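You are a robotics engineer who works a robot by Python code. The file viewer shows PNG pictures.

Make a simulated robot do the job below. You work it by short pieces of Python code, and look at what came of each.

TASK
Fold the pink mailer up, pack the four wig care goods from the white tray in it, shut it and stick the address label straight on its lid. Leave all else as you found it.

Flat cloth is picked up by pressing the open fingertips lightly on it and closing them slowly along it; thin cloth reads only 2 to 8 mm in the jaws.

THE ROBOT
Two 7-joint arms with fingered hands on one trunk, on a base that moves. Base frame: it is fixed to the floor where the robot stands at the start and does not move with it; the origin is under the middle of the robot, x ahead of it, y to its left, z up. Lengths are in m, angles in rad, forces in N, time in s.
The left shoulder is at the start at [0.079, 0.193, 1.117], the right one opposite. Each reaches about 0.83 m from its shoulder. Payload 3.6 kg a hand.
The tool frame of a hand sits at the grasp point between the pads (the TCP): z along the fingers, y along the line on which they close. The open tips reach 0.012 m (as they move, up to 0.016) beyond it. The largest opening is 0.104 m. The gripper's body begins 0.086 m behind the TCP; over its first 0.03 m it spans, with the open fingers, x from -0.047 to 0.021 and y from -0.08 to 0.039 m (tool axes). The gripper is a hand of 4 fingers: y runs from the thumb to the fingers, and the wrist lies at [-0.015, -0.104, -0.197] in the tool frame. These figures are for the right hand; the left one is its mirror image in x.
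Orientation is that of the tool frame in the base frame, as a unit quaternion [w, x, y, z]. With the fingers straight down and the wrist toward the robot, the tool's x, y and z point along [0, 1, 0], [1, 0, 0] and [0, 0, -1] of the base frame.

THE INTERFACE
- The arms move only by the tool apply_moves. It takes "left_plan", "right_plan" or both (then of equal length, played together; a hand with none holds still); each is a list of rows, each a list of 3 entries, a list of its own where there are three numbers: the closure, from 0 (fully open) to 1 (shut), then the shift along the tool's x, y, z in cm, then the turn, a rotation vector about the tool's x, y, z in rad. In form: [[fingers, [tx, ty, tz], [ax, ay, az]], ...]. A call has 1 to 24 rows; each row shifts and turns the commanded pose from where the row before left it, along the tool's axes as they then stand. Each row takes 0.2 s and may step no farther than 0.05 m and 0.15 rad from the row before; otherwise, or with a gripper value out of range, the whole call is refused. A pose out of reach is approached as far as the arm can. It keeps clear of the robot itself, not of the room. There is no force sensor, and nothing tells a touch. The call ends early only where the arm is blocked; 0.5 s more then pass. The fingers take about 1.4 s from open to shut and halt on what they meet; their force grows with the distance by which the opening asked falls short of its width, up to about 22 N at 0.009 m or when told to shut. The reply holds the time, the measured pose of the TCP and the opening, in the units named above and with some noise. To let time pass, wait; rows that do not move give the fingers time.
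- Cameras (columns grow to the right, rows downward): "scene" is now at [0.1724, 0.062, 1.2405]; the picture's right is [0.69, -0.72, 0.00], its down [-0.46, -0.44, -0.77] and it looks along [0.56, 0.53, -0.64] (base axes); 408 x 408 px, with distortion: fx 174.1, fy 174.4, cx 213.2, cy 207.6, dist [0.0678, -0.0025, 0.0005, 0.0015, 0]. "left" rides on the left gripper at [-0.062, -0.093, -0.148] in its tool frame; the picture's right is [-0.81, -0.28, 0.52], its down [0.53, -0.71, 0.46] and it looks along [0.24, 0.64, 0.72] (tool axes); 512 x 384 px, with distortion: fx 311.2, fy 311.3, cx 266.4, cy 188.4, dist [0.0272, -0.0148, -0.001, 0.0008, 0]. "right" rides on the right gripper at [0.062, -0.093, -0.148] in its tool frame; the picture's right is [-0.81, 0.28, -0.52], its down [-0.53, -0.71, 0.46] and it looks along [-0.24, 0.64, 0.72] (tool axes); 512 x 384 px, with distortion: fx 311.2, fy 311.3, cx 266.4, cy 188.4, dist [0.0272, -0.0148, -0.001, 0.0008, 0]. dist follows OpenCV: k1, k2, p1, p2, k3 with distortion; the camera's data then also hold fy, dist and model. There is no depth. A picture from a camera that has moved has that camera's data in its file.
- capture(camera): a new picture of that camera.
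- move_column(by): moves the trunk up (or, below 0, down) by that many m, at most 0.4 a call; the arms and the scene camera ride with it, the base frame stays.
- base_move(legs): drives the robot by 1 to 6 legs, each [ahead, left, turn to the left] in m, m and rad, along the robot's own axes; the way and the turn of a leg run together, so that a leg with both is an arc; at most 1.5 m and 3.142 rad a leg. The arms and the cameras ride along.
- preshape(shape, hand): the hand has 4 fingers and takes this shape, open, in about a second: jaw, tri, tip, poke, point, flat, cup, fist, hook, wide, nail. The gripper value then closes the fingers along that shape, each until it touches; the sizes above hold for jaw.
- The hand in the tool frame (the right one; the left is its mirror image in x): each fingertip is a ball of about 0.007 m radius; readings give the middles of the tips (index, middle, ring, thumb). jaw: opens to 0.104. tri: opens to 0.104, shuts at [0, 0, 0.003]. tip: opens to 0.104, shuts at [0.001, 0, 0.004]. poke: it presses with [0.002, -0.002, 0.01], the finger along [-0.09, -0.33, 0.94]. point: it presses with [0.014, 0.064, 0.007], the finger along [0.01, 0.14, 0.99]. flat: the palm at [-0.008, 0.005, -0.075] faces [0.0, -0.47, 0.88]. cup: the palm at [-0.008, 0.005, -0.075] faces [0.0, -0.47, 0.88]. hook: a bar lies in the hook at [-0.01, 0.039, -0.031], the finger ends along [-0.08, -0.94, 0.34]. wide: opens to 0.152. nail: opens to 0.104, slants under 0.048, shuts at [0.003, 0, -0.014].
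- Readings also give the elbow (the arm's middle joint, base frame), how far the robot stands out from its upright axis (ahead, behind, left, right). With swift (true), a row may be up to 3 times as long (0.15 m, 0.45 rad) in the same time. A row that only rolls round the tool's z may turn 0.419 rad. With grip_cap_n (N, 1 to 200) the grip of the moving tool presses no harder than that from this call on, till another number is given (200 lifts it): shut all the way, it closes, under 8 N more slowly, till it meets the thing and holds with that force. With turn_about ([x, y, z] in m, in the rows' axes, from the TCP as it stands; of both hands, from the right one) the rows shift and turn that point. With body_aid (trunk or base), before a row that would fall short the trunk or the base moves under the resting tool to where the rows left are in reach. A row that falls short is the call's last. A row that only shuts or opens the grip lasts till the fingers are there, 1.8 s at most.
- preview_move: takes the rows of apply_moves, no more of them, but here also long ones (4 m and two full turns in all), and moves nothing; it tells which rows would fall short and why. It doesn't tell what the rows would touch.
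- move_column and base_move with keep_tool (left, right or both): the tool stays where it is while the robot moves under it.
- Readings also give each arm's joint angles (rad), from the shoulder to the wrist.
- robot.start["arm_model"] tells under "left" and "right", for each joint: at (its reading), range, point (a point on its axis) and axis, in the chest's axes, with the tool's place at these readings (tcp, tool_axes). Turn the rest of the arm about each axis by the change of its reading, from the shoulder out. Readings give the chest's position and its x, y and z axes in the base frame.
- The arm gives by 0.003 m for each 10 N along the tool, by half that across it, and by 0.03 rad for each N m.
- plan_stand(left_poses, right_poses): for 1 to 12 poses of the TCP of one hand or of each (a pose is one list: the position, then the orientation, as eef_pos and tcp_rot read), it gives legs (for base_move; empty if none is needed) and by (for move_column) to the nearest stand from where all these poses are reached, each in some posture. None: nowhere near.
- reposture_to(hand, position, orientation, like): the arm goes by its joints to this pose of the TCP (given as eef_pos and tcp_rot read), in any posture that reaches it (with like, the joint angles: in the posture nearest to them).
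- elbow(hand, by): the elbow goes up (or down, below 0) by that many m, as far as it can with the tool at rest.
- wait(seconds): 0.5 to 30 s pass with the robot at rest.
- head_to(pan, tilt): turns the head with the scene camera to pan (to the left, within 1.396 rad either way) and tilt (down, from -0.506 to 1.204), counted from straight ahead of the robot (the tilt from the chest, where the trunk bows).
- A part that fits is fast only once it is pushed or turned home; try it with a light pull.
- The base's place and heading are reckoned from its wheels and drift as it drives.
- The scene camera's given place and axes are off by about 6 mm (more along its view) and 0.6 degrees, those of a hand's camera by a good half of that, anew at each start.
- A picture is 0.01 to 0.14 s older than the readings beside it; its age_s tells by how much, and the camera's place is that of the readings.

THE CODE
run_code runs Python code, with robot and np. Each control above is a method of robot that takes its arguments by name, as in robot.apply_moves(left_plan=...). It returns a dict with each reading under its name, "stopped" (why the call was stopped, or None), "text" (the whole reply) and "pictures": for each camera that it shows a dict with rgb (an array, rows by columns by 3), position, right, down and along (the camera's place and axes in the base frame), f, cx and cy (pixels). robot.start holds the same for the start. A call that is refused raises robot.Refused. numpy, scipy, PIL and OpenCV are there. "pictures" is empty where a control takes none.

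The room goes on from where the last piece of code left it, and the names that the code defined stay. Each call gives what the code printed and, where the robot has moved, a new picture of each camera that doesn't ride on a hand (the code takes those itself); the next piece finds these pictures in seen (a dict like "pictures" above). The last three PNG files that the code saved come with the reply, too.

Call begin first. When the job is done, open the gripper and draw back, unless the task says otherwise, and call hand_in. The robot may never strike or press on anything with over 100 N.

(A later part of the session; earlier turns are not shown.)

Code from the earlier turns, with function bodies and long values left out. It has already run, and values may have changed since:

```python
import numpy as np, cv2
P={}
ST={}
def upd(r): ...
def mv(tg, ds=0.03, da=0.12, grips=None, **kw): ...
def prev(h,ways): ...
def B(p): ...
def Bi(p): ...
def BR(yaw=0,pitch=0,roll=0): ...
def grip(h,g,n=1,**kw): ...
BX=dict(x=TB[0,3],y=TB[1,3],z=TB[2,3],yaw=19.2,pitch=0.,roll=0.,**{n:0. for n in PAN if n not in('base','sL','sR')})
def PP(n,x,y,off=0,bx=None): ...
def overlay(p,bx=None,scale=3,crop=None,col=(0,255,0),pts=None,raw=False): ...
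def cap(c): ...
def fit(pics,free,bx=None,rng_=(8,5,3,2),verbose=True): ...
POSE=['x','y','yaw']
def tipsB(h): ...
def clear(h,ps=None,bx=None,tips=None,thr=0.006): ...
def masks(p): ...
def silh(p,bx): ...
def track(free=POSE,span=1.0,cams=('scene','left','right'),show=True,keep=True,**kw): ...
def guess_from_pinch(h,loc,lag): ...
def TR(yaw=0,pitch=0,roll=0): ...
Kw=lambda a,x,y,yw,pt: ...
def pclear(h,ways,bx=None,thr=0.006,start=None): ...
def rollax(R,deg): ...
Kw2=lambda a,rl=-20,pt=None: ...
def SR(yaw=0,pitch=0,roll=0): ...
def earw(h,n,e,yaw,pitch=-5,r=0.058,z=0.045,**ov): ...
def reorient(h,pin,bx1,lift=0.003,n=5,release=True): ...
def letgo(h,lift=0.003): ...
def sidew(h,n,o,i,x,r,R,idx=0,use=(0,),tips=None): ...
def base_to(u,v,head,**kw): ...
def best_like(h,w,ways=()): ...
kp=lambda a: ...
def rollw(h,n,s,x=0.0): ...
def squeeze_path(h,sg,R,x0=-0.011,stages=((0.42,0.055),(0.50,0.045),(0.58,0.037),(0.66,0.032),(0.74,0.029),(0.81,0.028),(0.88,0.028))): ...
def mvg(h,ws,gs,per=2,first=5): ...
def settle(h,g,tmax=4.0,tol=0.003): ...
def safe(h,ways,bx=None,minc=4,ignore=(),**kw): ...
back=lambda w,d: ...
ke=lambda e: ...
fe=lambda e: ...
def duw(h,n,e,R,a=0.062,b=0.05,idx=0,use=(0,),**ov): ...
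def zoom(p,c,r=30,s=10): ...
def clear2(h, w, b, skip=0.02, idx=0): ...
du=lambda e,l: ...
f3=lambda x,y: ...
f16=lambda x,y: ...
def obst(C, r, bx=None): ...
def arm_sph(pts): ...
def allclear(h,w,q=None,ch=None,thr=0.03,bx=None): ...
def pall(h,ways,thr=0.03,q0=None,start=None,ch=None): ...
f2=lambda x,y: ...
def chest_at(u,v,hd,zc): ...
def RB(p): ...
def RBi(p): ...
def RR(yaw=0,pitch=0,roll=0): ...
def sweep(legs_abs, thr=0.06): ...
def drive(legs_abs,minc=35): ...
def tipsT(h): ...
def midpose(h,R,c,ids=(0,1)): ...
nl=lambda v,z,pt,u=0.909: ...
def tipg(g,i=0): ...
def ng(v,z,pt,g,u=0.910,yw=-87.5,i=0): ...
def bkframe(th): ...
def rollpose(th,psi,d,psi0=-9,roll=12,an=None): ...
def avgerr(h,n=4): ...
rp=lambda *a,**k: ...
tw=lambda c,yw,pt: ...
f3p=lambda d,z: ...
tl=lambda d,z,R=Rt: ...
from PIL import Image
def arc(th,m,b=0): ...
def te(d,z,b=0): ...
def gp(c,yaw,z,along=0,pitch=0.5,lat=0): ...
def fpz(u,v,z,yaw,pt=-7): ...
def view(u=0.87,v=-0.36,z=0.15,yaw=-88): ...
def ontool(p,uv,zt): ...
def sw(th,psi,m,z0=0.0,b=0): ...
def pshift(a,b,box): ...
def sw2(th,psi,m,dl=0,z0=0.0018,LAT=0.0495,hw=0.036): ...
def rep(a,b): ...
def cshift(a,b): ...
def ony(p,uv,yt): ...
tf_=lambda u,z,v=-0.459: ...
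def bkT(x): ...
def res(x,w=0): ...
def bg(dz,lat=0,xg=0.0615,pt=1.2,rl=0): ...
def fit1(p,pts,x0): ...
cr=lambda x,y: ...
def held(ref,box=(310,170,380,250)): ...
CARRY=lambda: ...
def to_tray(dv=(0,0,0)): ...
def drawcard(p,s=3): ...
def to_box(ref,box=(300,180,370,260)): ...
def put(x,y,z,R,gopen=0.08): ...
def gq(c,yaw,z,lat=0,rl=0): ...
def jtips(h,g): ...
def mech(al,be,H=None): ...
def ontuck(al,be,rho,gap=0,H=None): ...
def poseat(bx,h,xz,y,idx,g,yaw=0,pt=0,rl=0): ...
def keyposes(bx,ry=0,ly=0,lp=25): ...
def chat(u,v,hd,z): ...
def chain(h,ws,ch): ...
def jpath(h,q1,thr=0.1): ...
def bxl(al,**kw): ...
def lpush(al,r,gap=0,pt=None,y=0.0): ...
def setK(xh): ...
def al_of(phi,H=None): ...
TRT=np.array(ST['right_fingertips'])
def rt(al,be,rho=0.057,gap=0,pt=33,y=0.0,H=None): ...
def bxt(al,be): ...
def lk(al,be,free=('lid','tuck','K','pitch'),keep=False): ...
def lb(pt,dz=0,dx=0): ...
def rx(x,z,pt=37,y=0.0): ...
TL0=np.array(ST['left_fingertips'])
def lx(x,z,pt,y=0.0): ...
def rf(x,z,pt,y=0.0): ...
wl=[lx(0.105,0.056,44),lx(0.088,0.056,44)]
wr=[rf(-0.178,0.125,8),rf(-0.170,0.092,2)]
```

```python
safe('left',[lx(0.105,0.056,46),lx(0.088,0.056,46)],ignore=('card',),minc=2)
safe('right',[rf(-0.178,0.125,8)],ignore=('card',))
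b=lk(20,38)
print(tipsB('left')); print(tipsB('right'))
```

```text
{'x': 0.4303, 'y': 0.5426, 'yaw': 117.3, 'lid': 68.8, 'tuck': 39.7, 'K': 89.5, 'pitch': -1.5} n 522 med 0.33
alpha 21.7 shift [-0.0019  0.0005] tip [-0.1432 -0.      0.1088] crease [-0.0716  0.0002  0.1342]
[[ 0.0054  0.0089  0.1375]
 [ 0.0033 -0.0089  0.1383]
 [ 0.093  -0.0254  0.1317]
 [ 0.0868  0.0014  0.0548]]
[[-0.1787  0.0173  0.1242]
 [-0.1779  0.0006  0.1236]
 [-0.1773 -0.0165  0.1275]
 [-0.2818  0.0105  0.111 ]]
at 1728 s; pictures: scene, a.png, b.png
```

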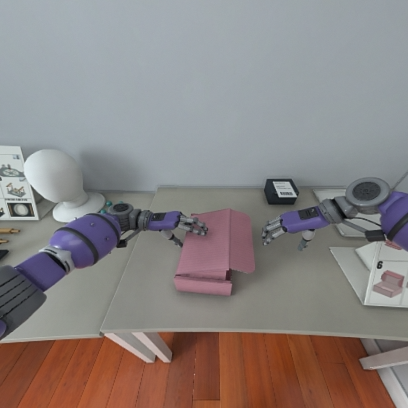

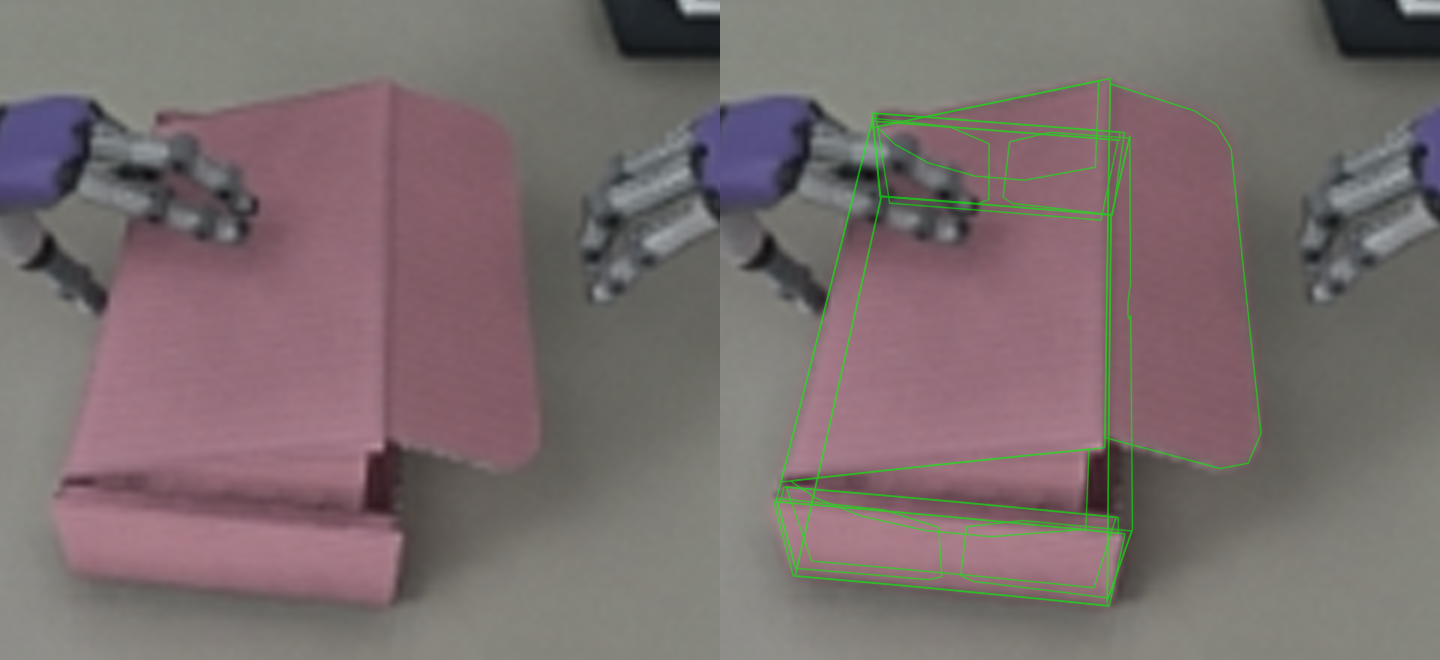

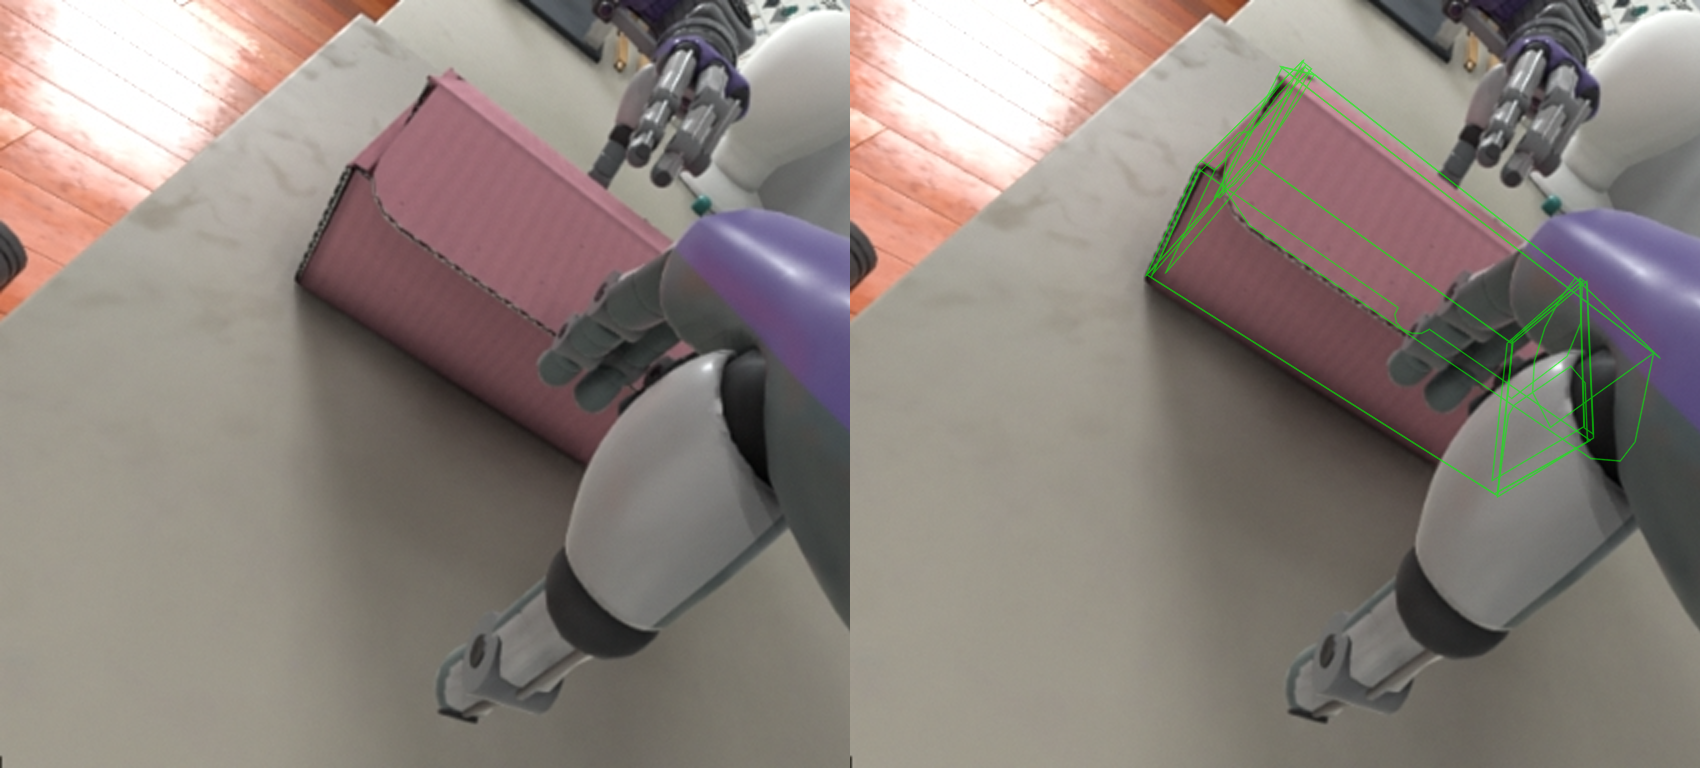

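```python
for al in (16,19,22):
    b=fit([P['s'],P['l'],P['r']],POSE+['lid','tuck','K'],bxt(al,38),rng_=(5,4,3,2))
    print('alpha',round(180-b['K']-b['lid'],1),'shift',np.round(Bi([b['x'],b['y'],BX['z']])[:2],4),'tip',np.round(Bi(PP('tuck',0.39,0,0,b)),4),'crease',np.round(Bi(PP('tuck',0.314,0,0,b)),4))
Image.fromarray(np.hstack([overlay(P['l'],b,2,raw=True)[:,:850],overlay(P['l'],b,2)[:,:850]])).save('a.png')
Image.fromarray(np.hstack([overlay(P['r'],b,4,(130,20,350,200),raw=True),overlay(P['r'],b,4,(130,20,350,200))])).save('b.png')
```

```text
{'x': 0.4314, 'y': 0.5415, 'yaw': 117.0, 'lid': 68.7, 'tuck': 40.9, 'K': 90.3} n 513 med 0.34
alpha 21.0 shift [-0.0034 -0.    ] tip [-0.1428  0.0003  0.1084] crease [-7.130e-02  1.000e-04  1.343e-01]
{'x': 0.4313, 'y': 0.5416, 'yaw': 117.0, 'lid': 68.6, 'tuck': 40.9, 'K': 90.4} n 513 med 0.31
alpha 21.0 shift [-0.0032  0.    ] tip [-0.1428  0.0004  0.1084] crease [-0.0714  0.0002  0.1343]
{'x': 0.4313, 'y': 0.5415, 'yaw': 117.0, 'lid': 68.7, 'tuck': 40.9, 'K': 90.3} n 512 med 0.31
alpha 21.0 shift [-0.0033  0.0001] tip [-0.1428  0.0004  0.1083] crease [-0.0713  0.0002  0.1342]
at 1728 s; pictures: a.png, b.png
```

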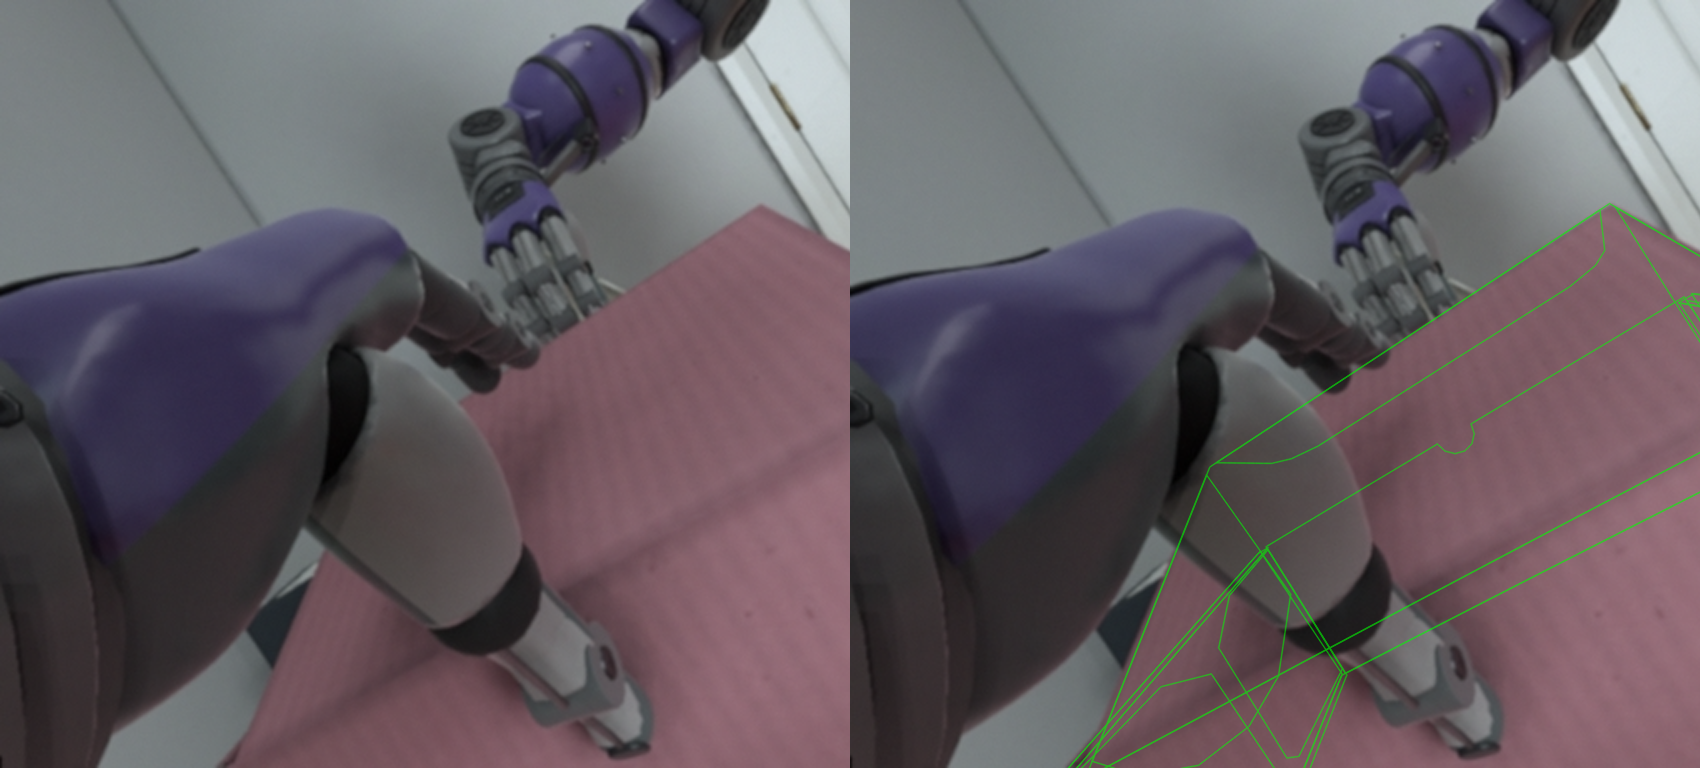

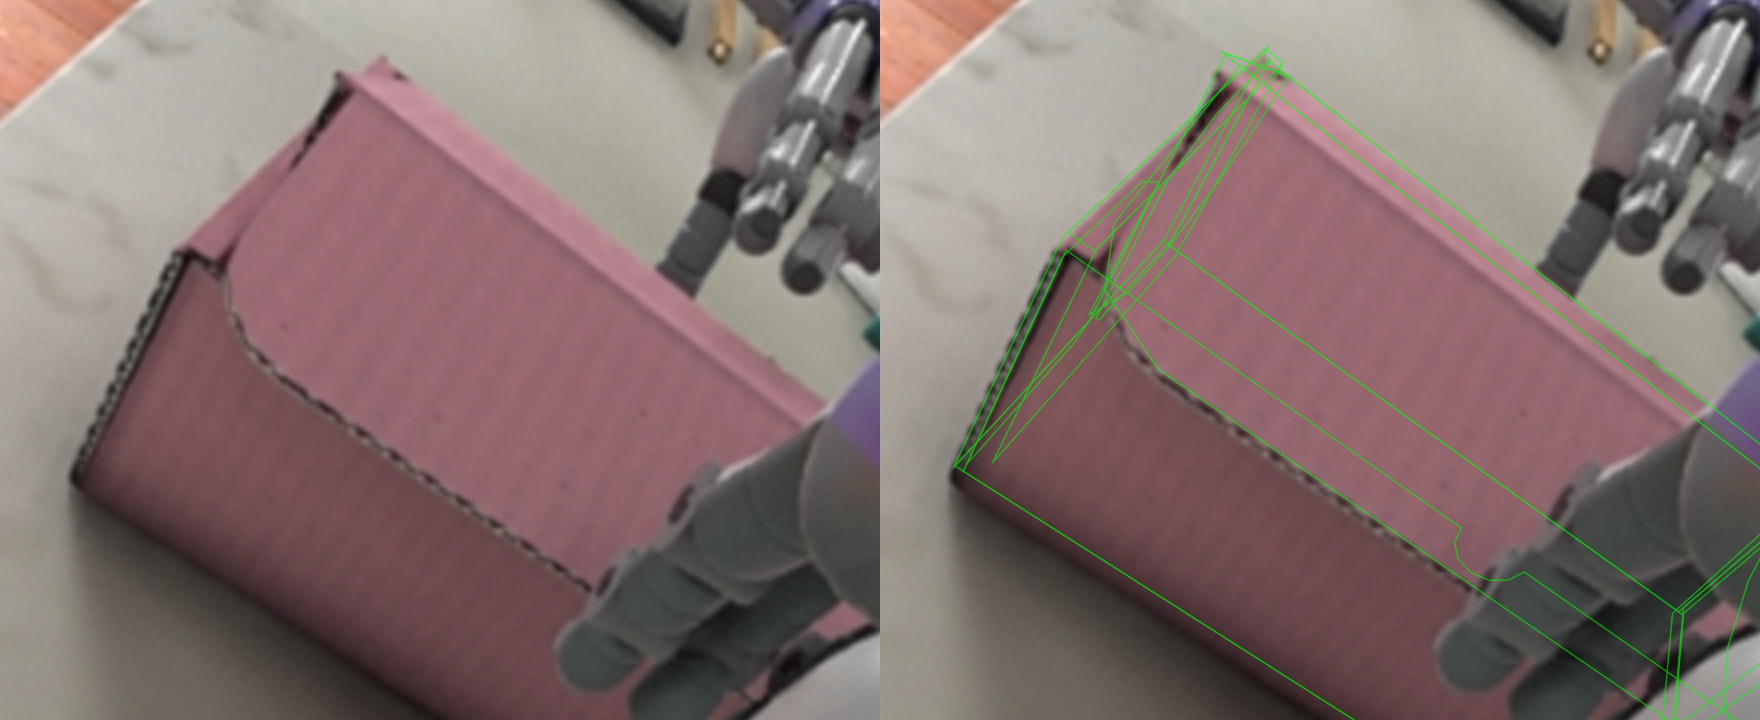

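```python
BX.update(lid=69.0,tuck=40.0,K=90.5)
safe('right',[rf(-0.168,0.096,2)],ignore=('card',))
w=[rf(-0.150,0.096,2),rf(-0.132,0.095,3)]
print(prev('right',w)[:30])
mv({'right':w},ds=0.005)
b=lk(23,55,free=('lid','tuck','K'))
print(tipsB('left')); print(tipsB('right'))
```

```text
every row is in reach
right fi
{'x': 0.4275, 'y': 0.55, 'yaw': 117.5, 'lid': 63.8, 'tuck': 59.2, 'K': 89.2} n 458 med 0.41
alpha 27.1 shift [ 0.006  -0.0005] tip [-0.118  -0.0012  0.109 ] crease [-0.0537 -0.0008  0.1494]
[[ 0.0082  0.0076  0.1359]
 [ 0.0061 -0.0102  0.1367]
 [ 0.0959 -0.0268  0.131 ]
 [ 0.0928 -0.0008  0.0517]]
[[-0.1344  0.0156  0.0936]
 [-0.134  -0.0014  0.093 ]
 [-0.1328 -0.0182  0.0967]
 [-0.2383  0.0089  0.0896]]
at 1734 s; pictures: scene, a.png, b.png
```

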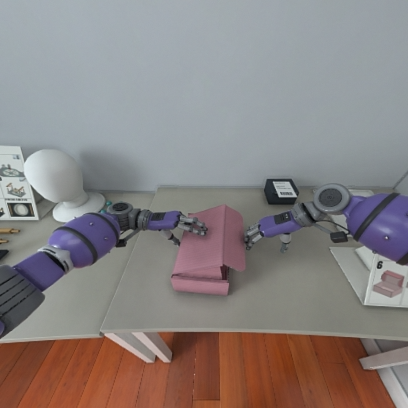

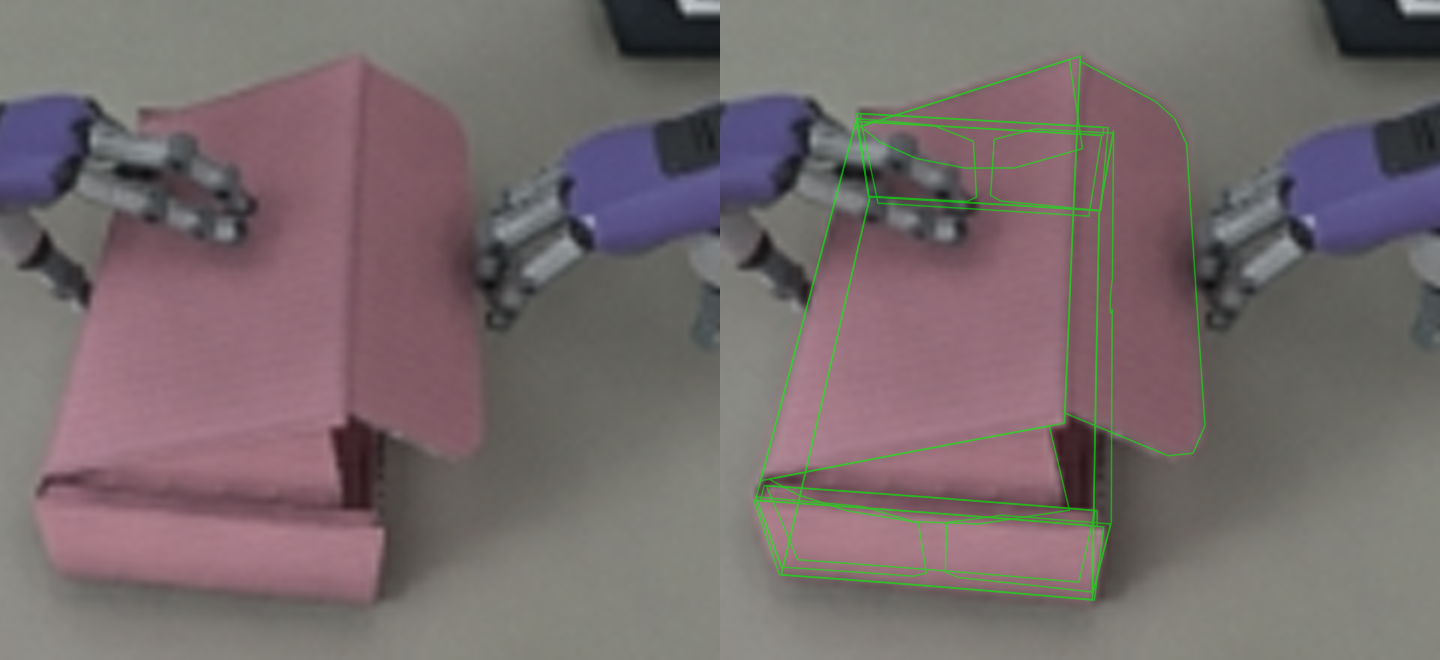

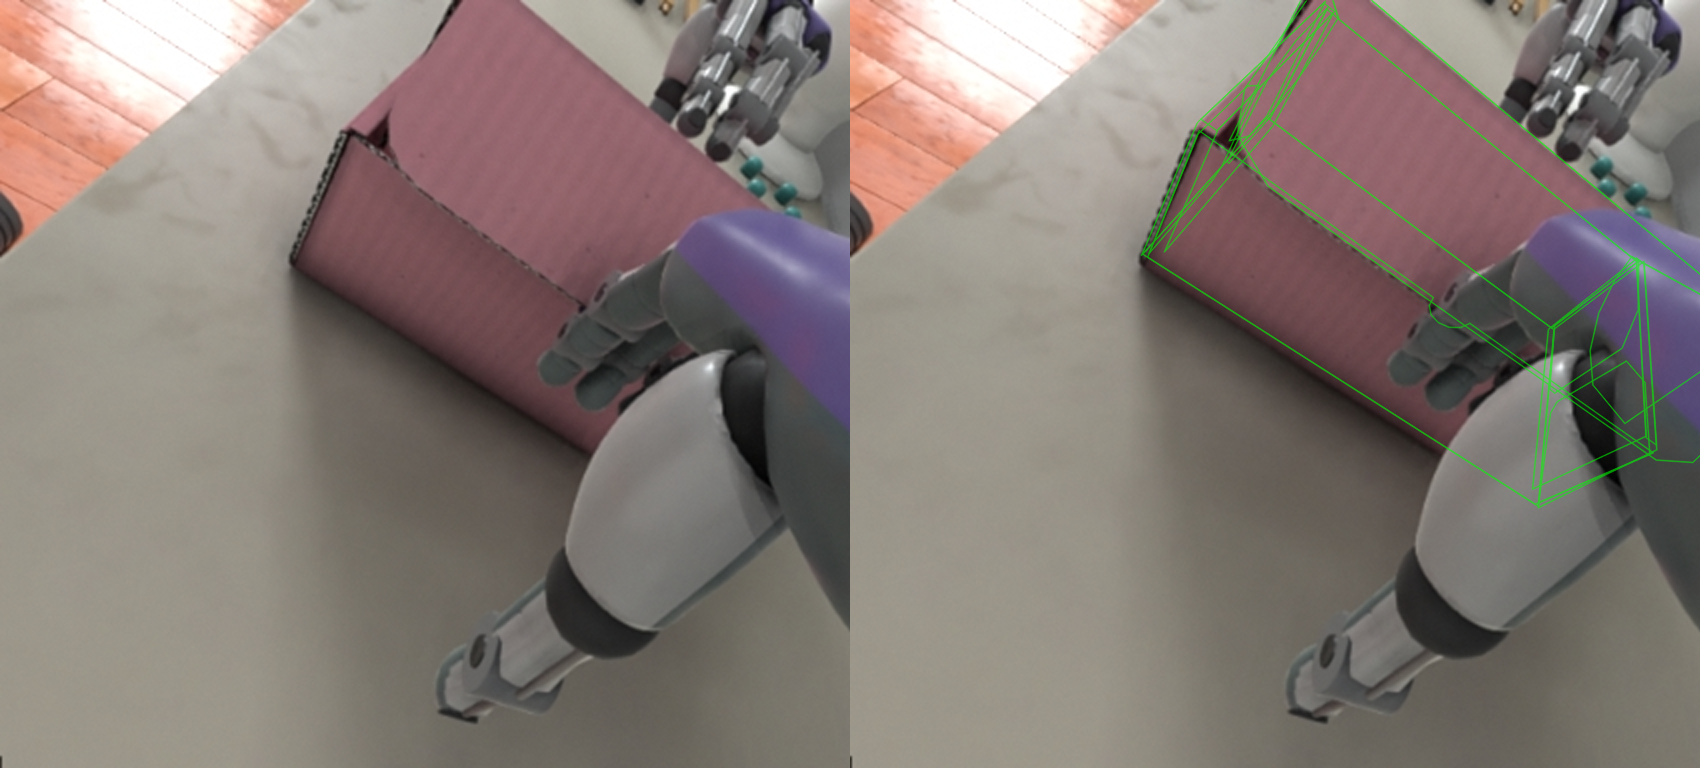

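```python
w=[rf(-0.120,0.094,5),rf(-0.107,0.092,7)]
print(prev('right',w)[:30])
mv({'right':w},ds=0.004)
BXs=dict(BX)
def lk2(al,be,sh,free=('lid','tuck','K')):
    global BX
    old=dict(BX); p=B([sh,0,0]); 
    b0=dict(bxt(al,be),x=p[0],y=p[1]); upd(robot.wait(seconds=0.5))
    for c in('scene','left','right'): P[c[0]]=cap(c)
    b=fit([P['s'],P['l'],P['r']],POSE+list(free),b0,rng_=(5,4,3,2))
    print('alpha',round(180-b['K']-b['lid'],1),'shift',np.round(Bi([b['x'],b['y'],BX['z']])[:2],4),'tip',np.round(Bi(PP('tuck',0.39,0,0,b)),4),'crease',np.round(Bi(PP('tuck',0.314,0,0,b)),4))
    Image.fromarray(np.hstack([overlay(P['s'],b,6,(160,190,280,305),raw=True),overlay(P['s'],b,6,(160,190,280,305))])).save('a.png')
    Image.fromarray(np.hstack([overlay(P['r'],b,3,(110,0,410,260),raw=True),overlay(P['r'],b,3,(110,0,410,260))])).save('b.png')
    return b
b=lk2(32,85,0.005)
print(tipsB('left')); print(tipsB('right'))
```

```text
every row is in reach
right fi
{'x': 0.4295, 'y': 0.5462, 'yaw': 118.1, 'lid': 58.1, 'tuck': 85.7, 'K': 88.1} n 487 med 0.48
alpha 33.8 shift [ 0.0017 -0.0005] tip [-0.0941 -0.002   0.1055] crease [-0.0472 -0.0013  0.1653]
[[ 0.0081  0.007   0.1398]
 [ 0.006  -0.0099  0.141 ]
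 [ 0.0963 -0.0264  0.1335]
 [ 0.0891 -0.0009  0.0574]]
[[-0.1082  0.016   0.0898]
 [-0.1082 -0.0014  0.089 ]
 [-0.1067 -0.0178  0.093 ]
 [-0.2116  0.009   0.079 ]]
at 1736 s; pictures: scene, a.png, b.png
```

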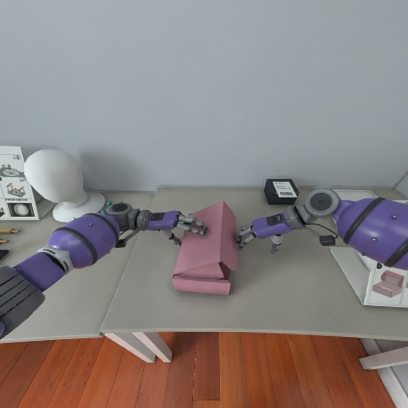

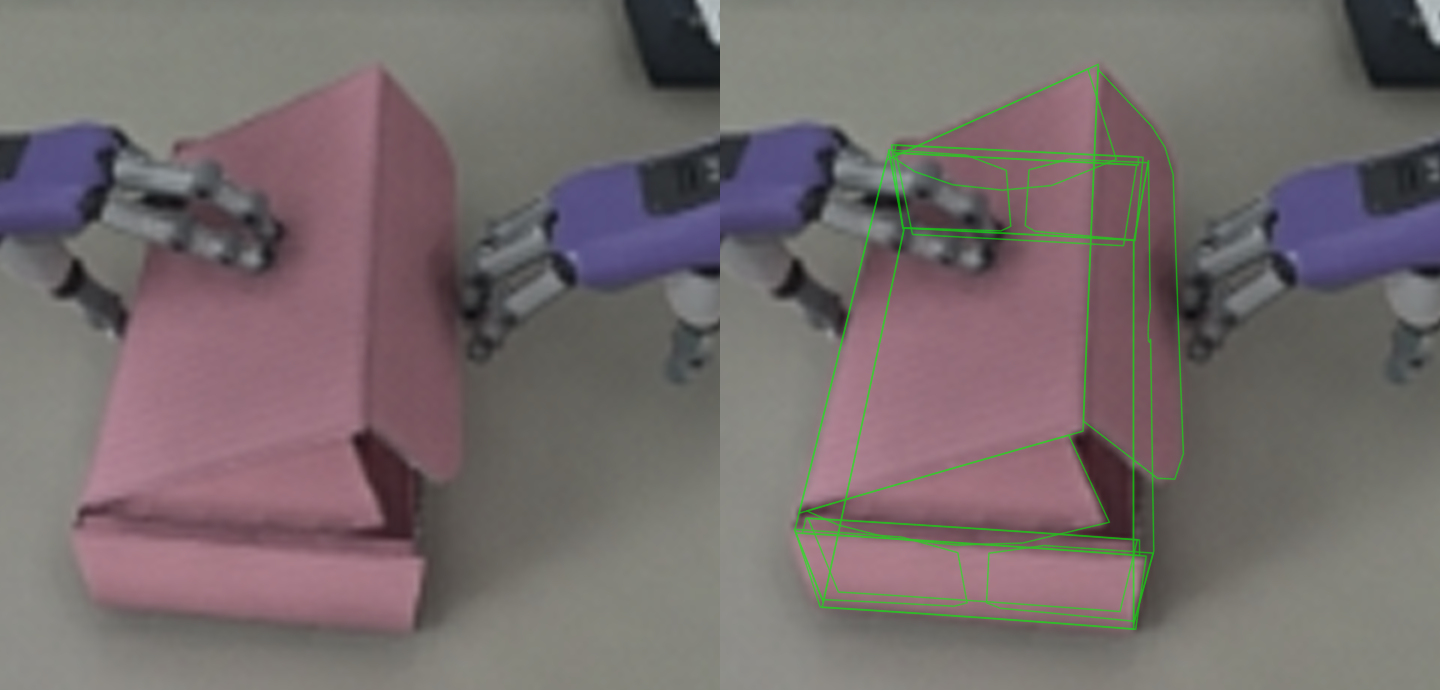

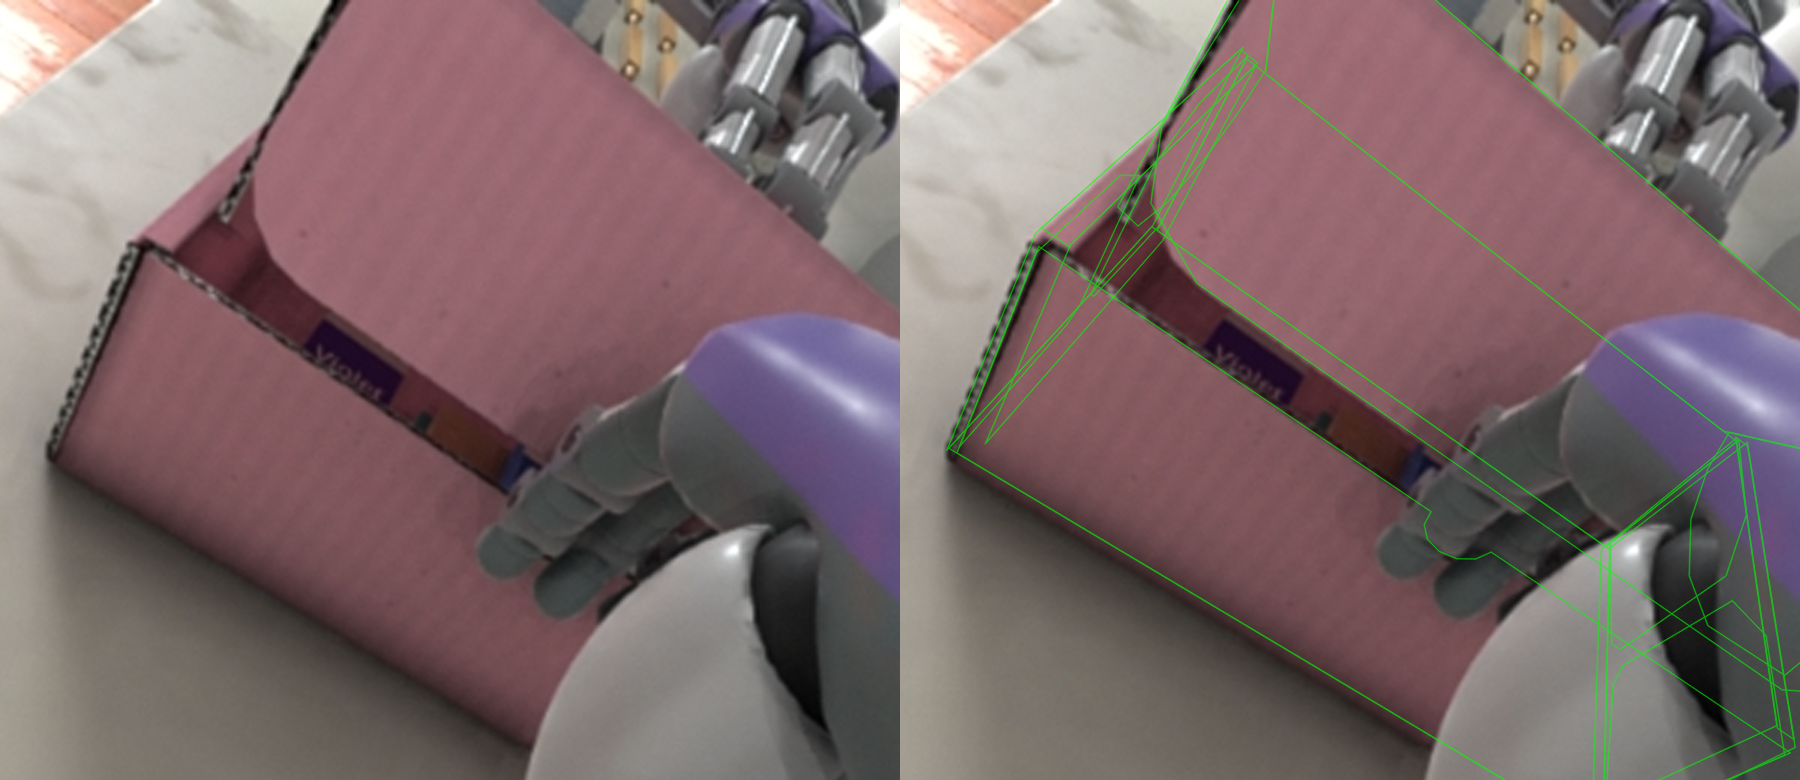

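```python
w=[rf(-0.096,0.093,12),rf(-0.088,0.093,15)]; wl=[lx(0.088,0.056,45),lx(0.088,0.056,43.5)]
print(prev('right',w)[:30],prev('left',wl)[:30],pclear('right',w,None,thr=0.03).get('card'))
mv({'right':w,'left':wl},ds=0.003,da=0.02)
b=lk2(32,101,0.002)
print(tipsB('left')); print(tipsB('right'))
```

```text
every row is in reach
right fi every row is in reach
left fin None
{'x': 0.4282, 'y': 0.5463, 'yaw': 116.9, 'lid': 60.4, 'tuck': 97.4, 'K': 88.8} n 463 med 0.29
alpha 30.8 shift [0.0023 0.0006] tip [-0.082   0.001   0.0887] crease [-0.0518  0.0009  0.1584]
[[ 3.000e-03  7.800e-03  1.357e-01]
 [ 1.400e-03 -8.600e-03  1.360e-01]
 [ 9.130e-02 -2.580e-02  1.336e-01]
 [ 8.950e-02  1.000e-04  5.630e-02]]
[[-0.0905  0.0181  0.0907]
 [-0.0896  0.001   0.0904]
 [-0.0885 -0.0155  0.0938]
 [-0.1904  0.0115  0.0652]]
at 1739 s; pictures: scene, a.png, b.png
```

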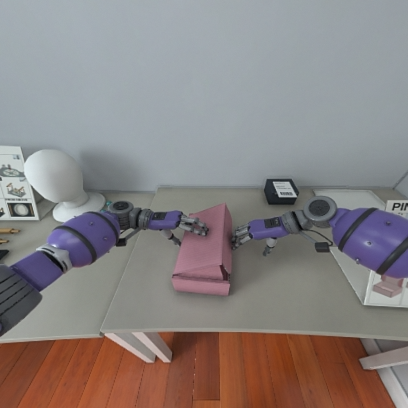

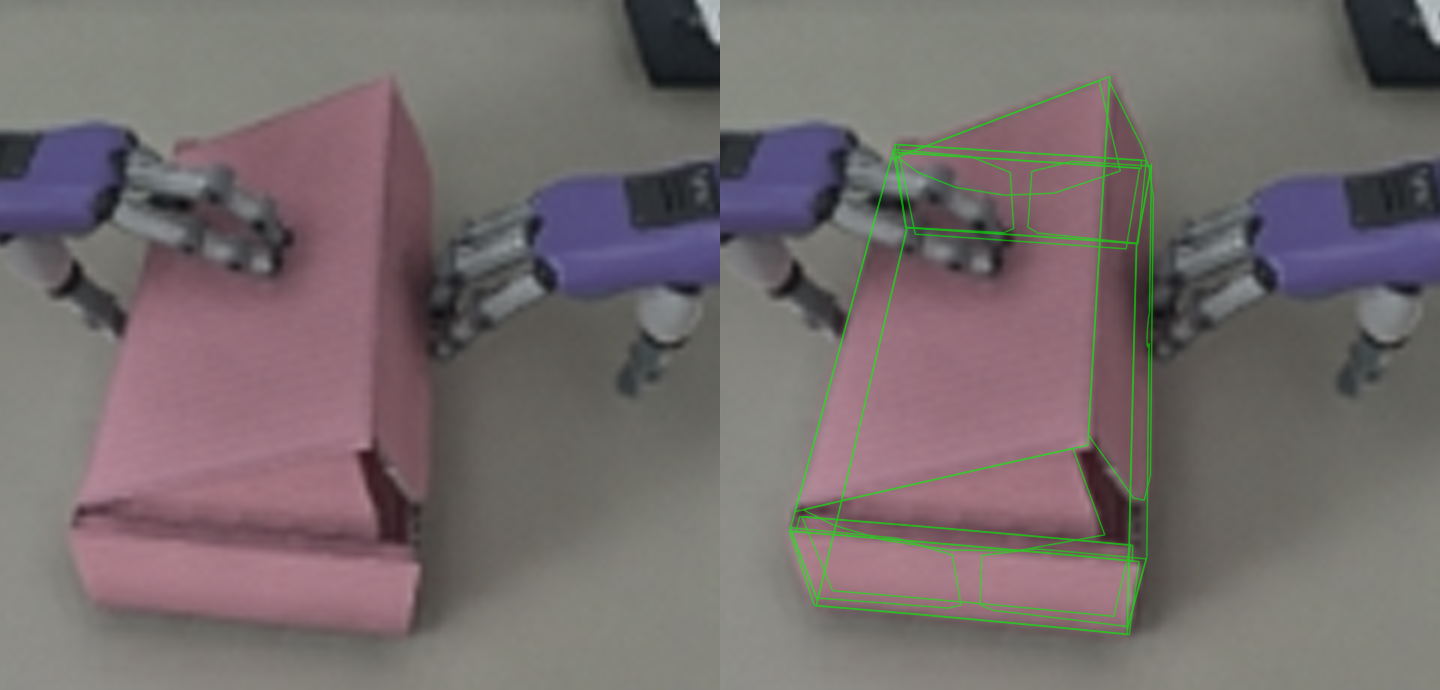

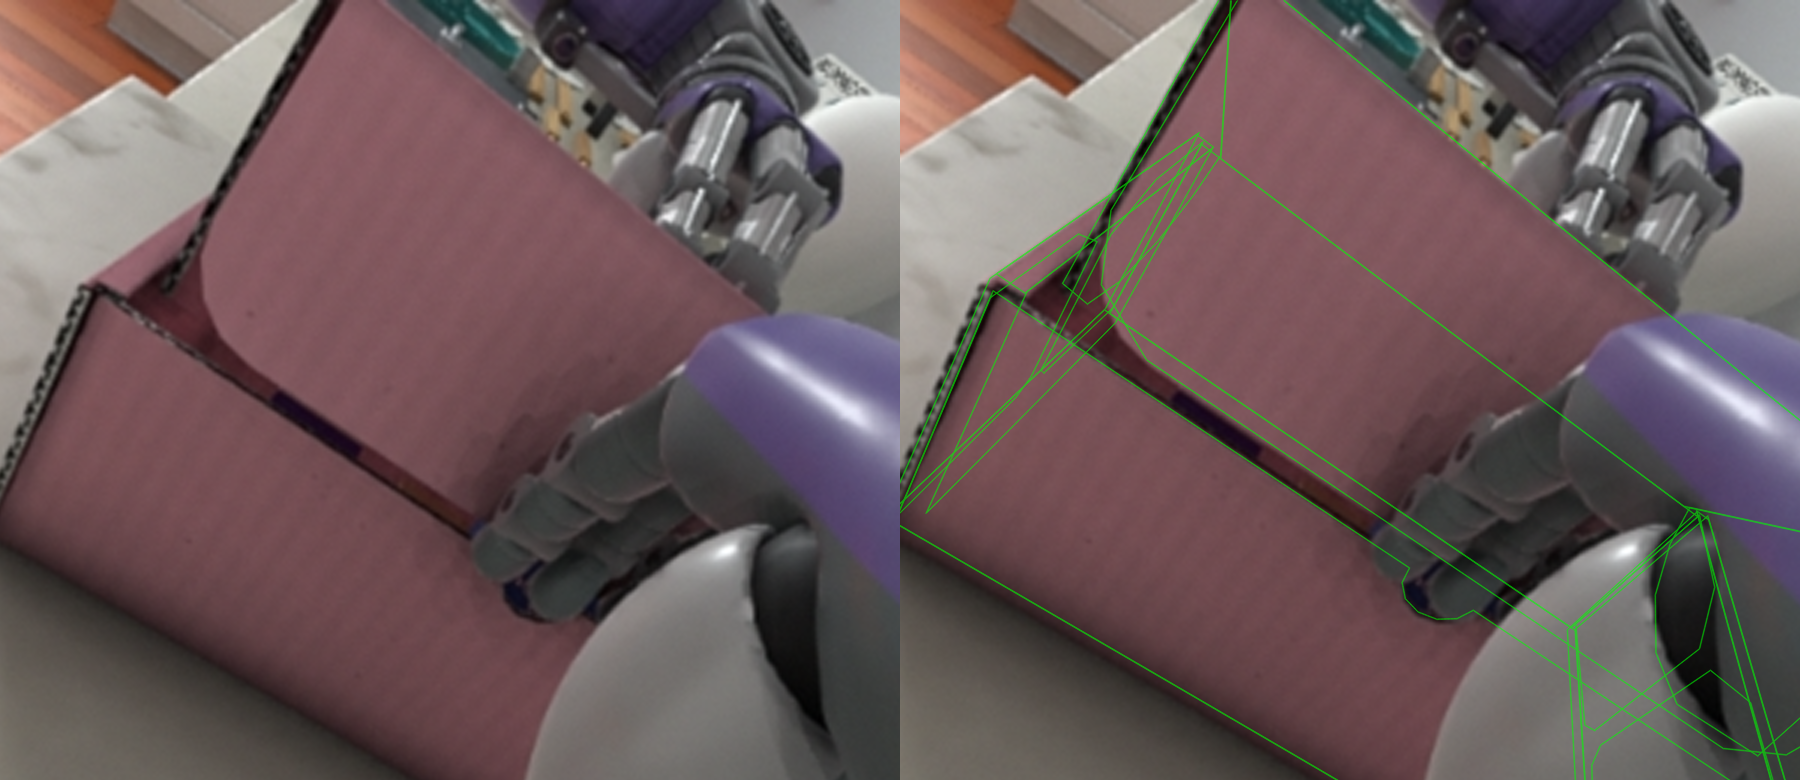

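```python
mv({'right':[rf(-0.0815,0.0935,15)]},ds=0.002,da=0.02)
mv({'left':[lx(0.088,0.056,41)]},ds=0.003,da=0.015)
b=lk2(29,102,0.002)
print(tipsB('left')); print(tipsB('right'))
```

```text
{'x': 0.4291, 'y': 0.5453, 'yaw': 117.3, 'lid': 63.7, 'tuck': 99.1, 'K': 88.2} n 491 med 0.5
alpha 28.0 shift [0.001  0.0003] tip [-0.0807  0.0001  0.0799] crease [-0.0561  0.0002  0.1518]
[[ 0.0005  0.0076  0.1302]
 [-0.002  -0.0097  0.1311]
 [ 0.0888 -0.0261  0.1318]
 [ 0.087   0.0006  0.0556]]
[[-0.0823  0.0171  0.0926]
 [-0.0817 -0.      0.0914]
 [-0.0803 -0.0165  0.0957]
 [-0.1822  0.0102  0.0669]]
at 1744 s; pictures: scene, a.png, b.png
```

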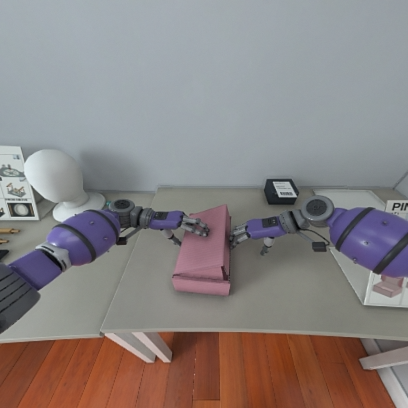

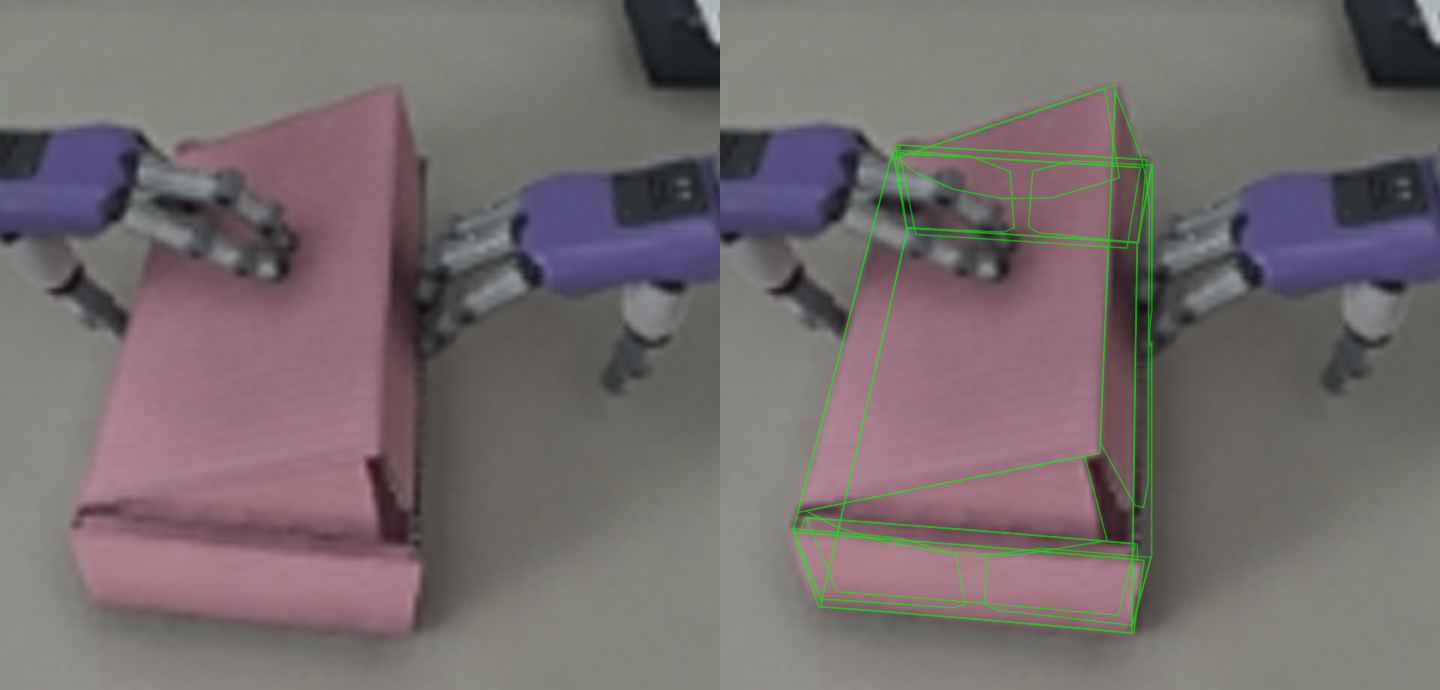

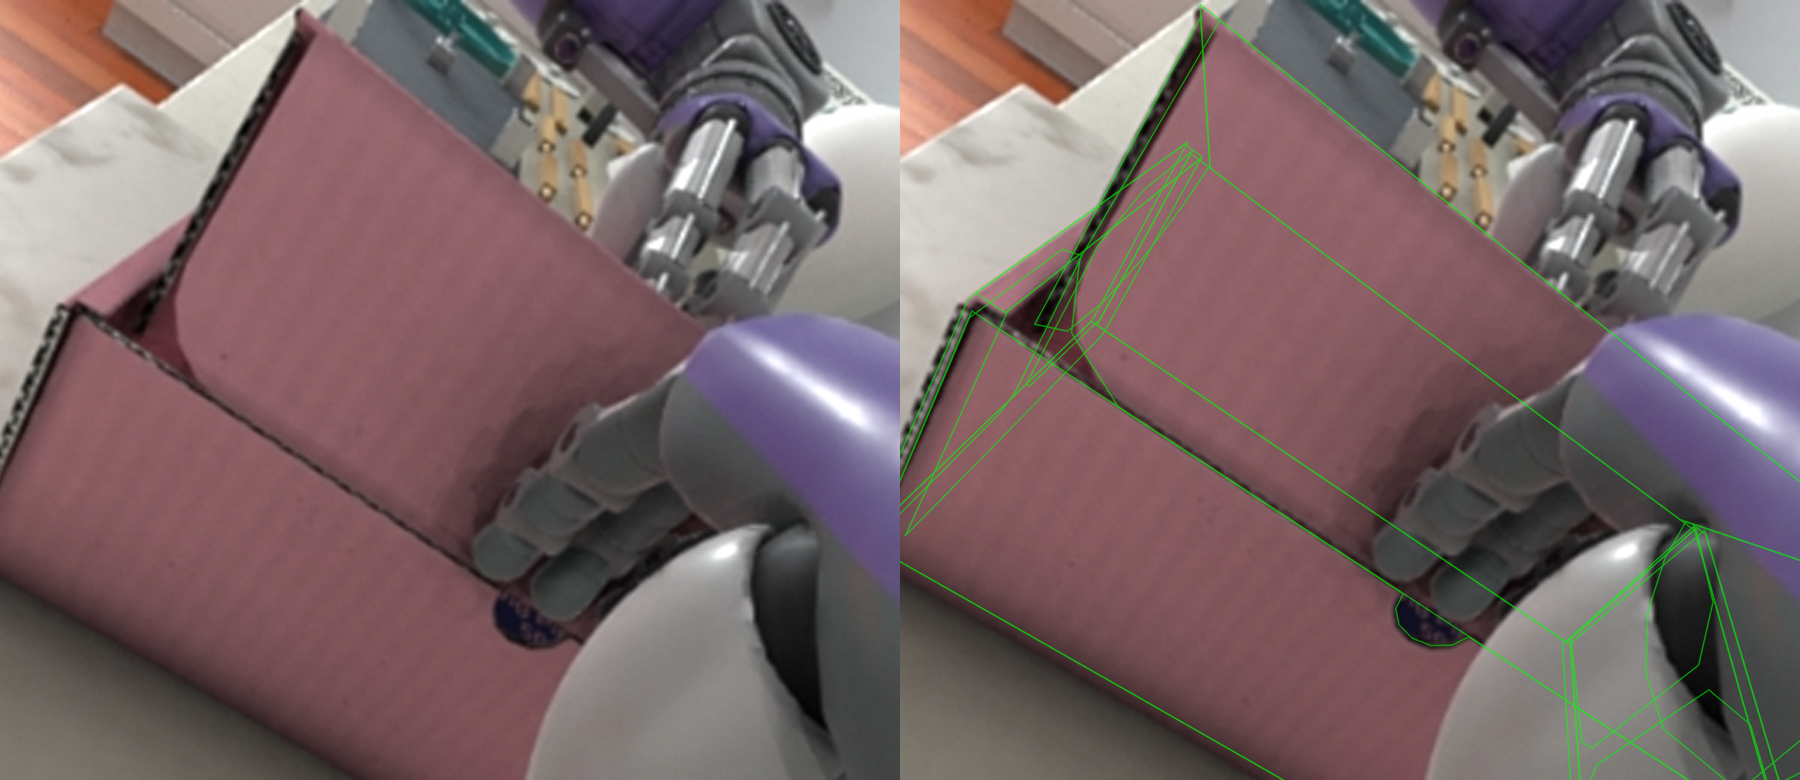

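```python
mv({'left':[lx(0.088,0.056,35.5)]},ds=0.003,da=0.015)
b=lk2(22,100,0.001)
print(tipsB('left')); print(tipsB('right'))
```

```text
{'x': 0.4307, 'y': 0.545, 'yaw': 116.7, 'lid': 62.3, 'tuck': 100.5, 'K': 89.4} n 481 med 0.56
alpha 28.2 shift [ 0.0001 -0.001 ] tip [-0.0816 -0.0004  0.0799] crease [-0.0585 -0.0006  0.1523]
[[-0.0035  0.0076  0.1337]
 [-0.0038 -0.009   0.1324]
 [ 0.0863 -0.0261  0.1385]
 [ 0.0925 -0.0013  0.0613]]
[[-0.0833  0.0177  0.0936]
 [-0.0833  0.0014  0.0928]
 [-0.0815 -0.0159  0.0968]
 [-0.1831  0.0115  0.0676]]
at 1749 s; pictures: scene, a.png, b.png
```

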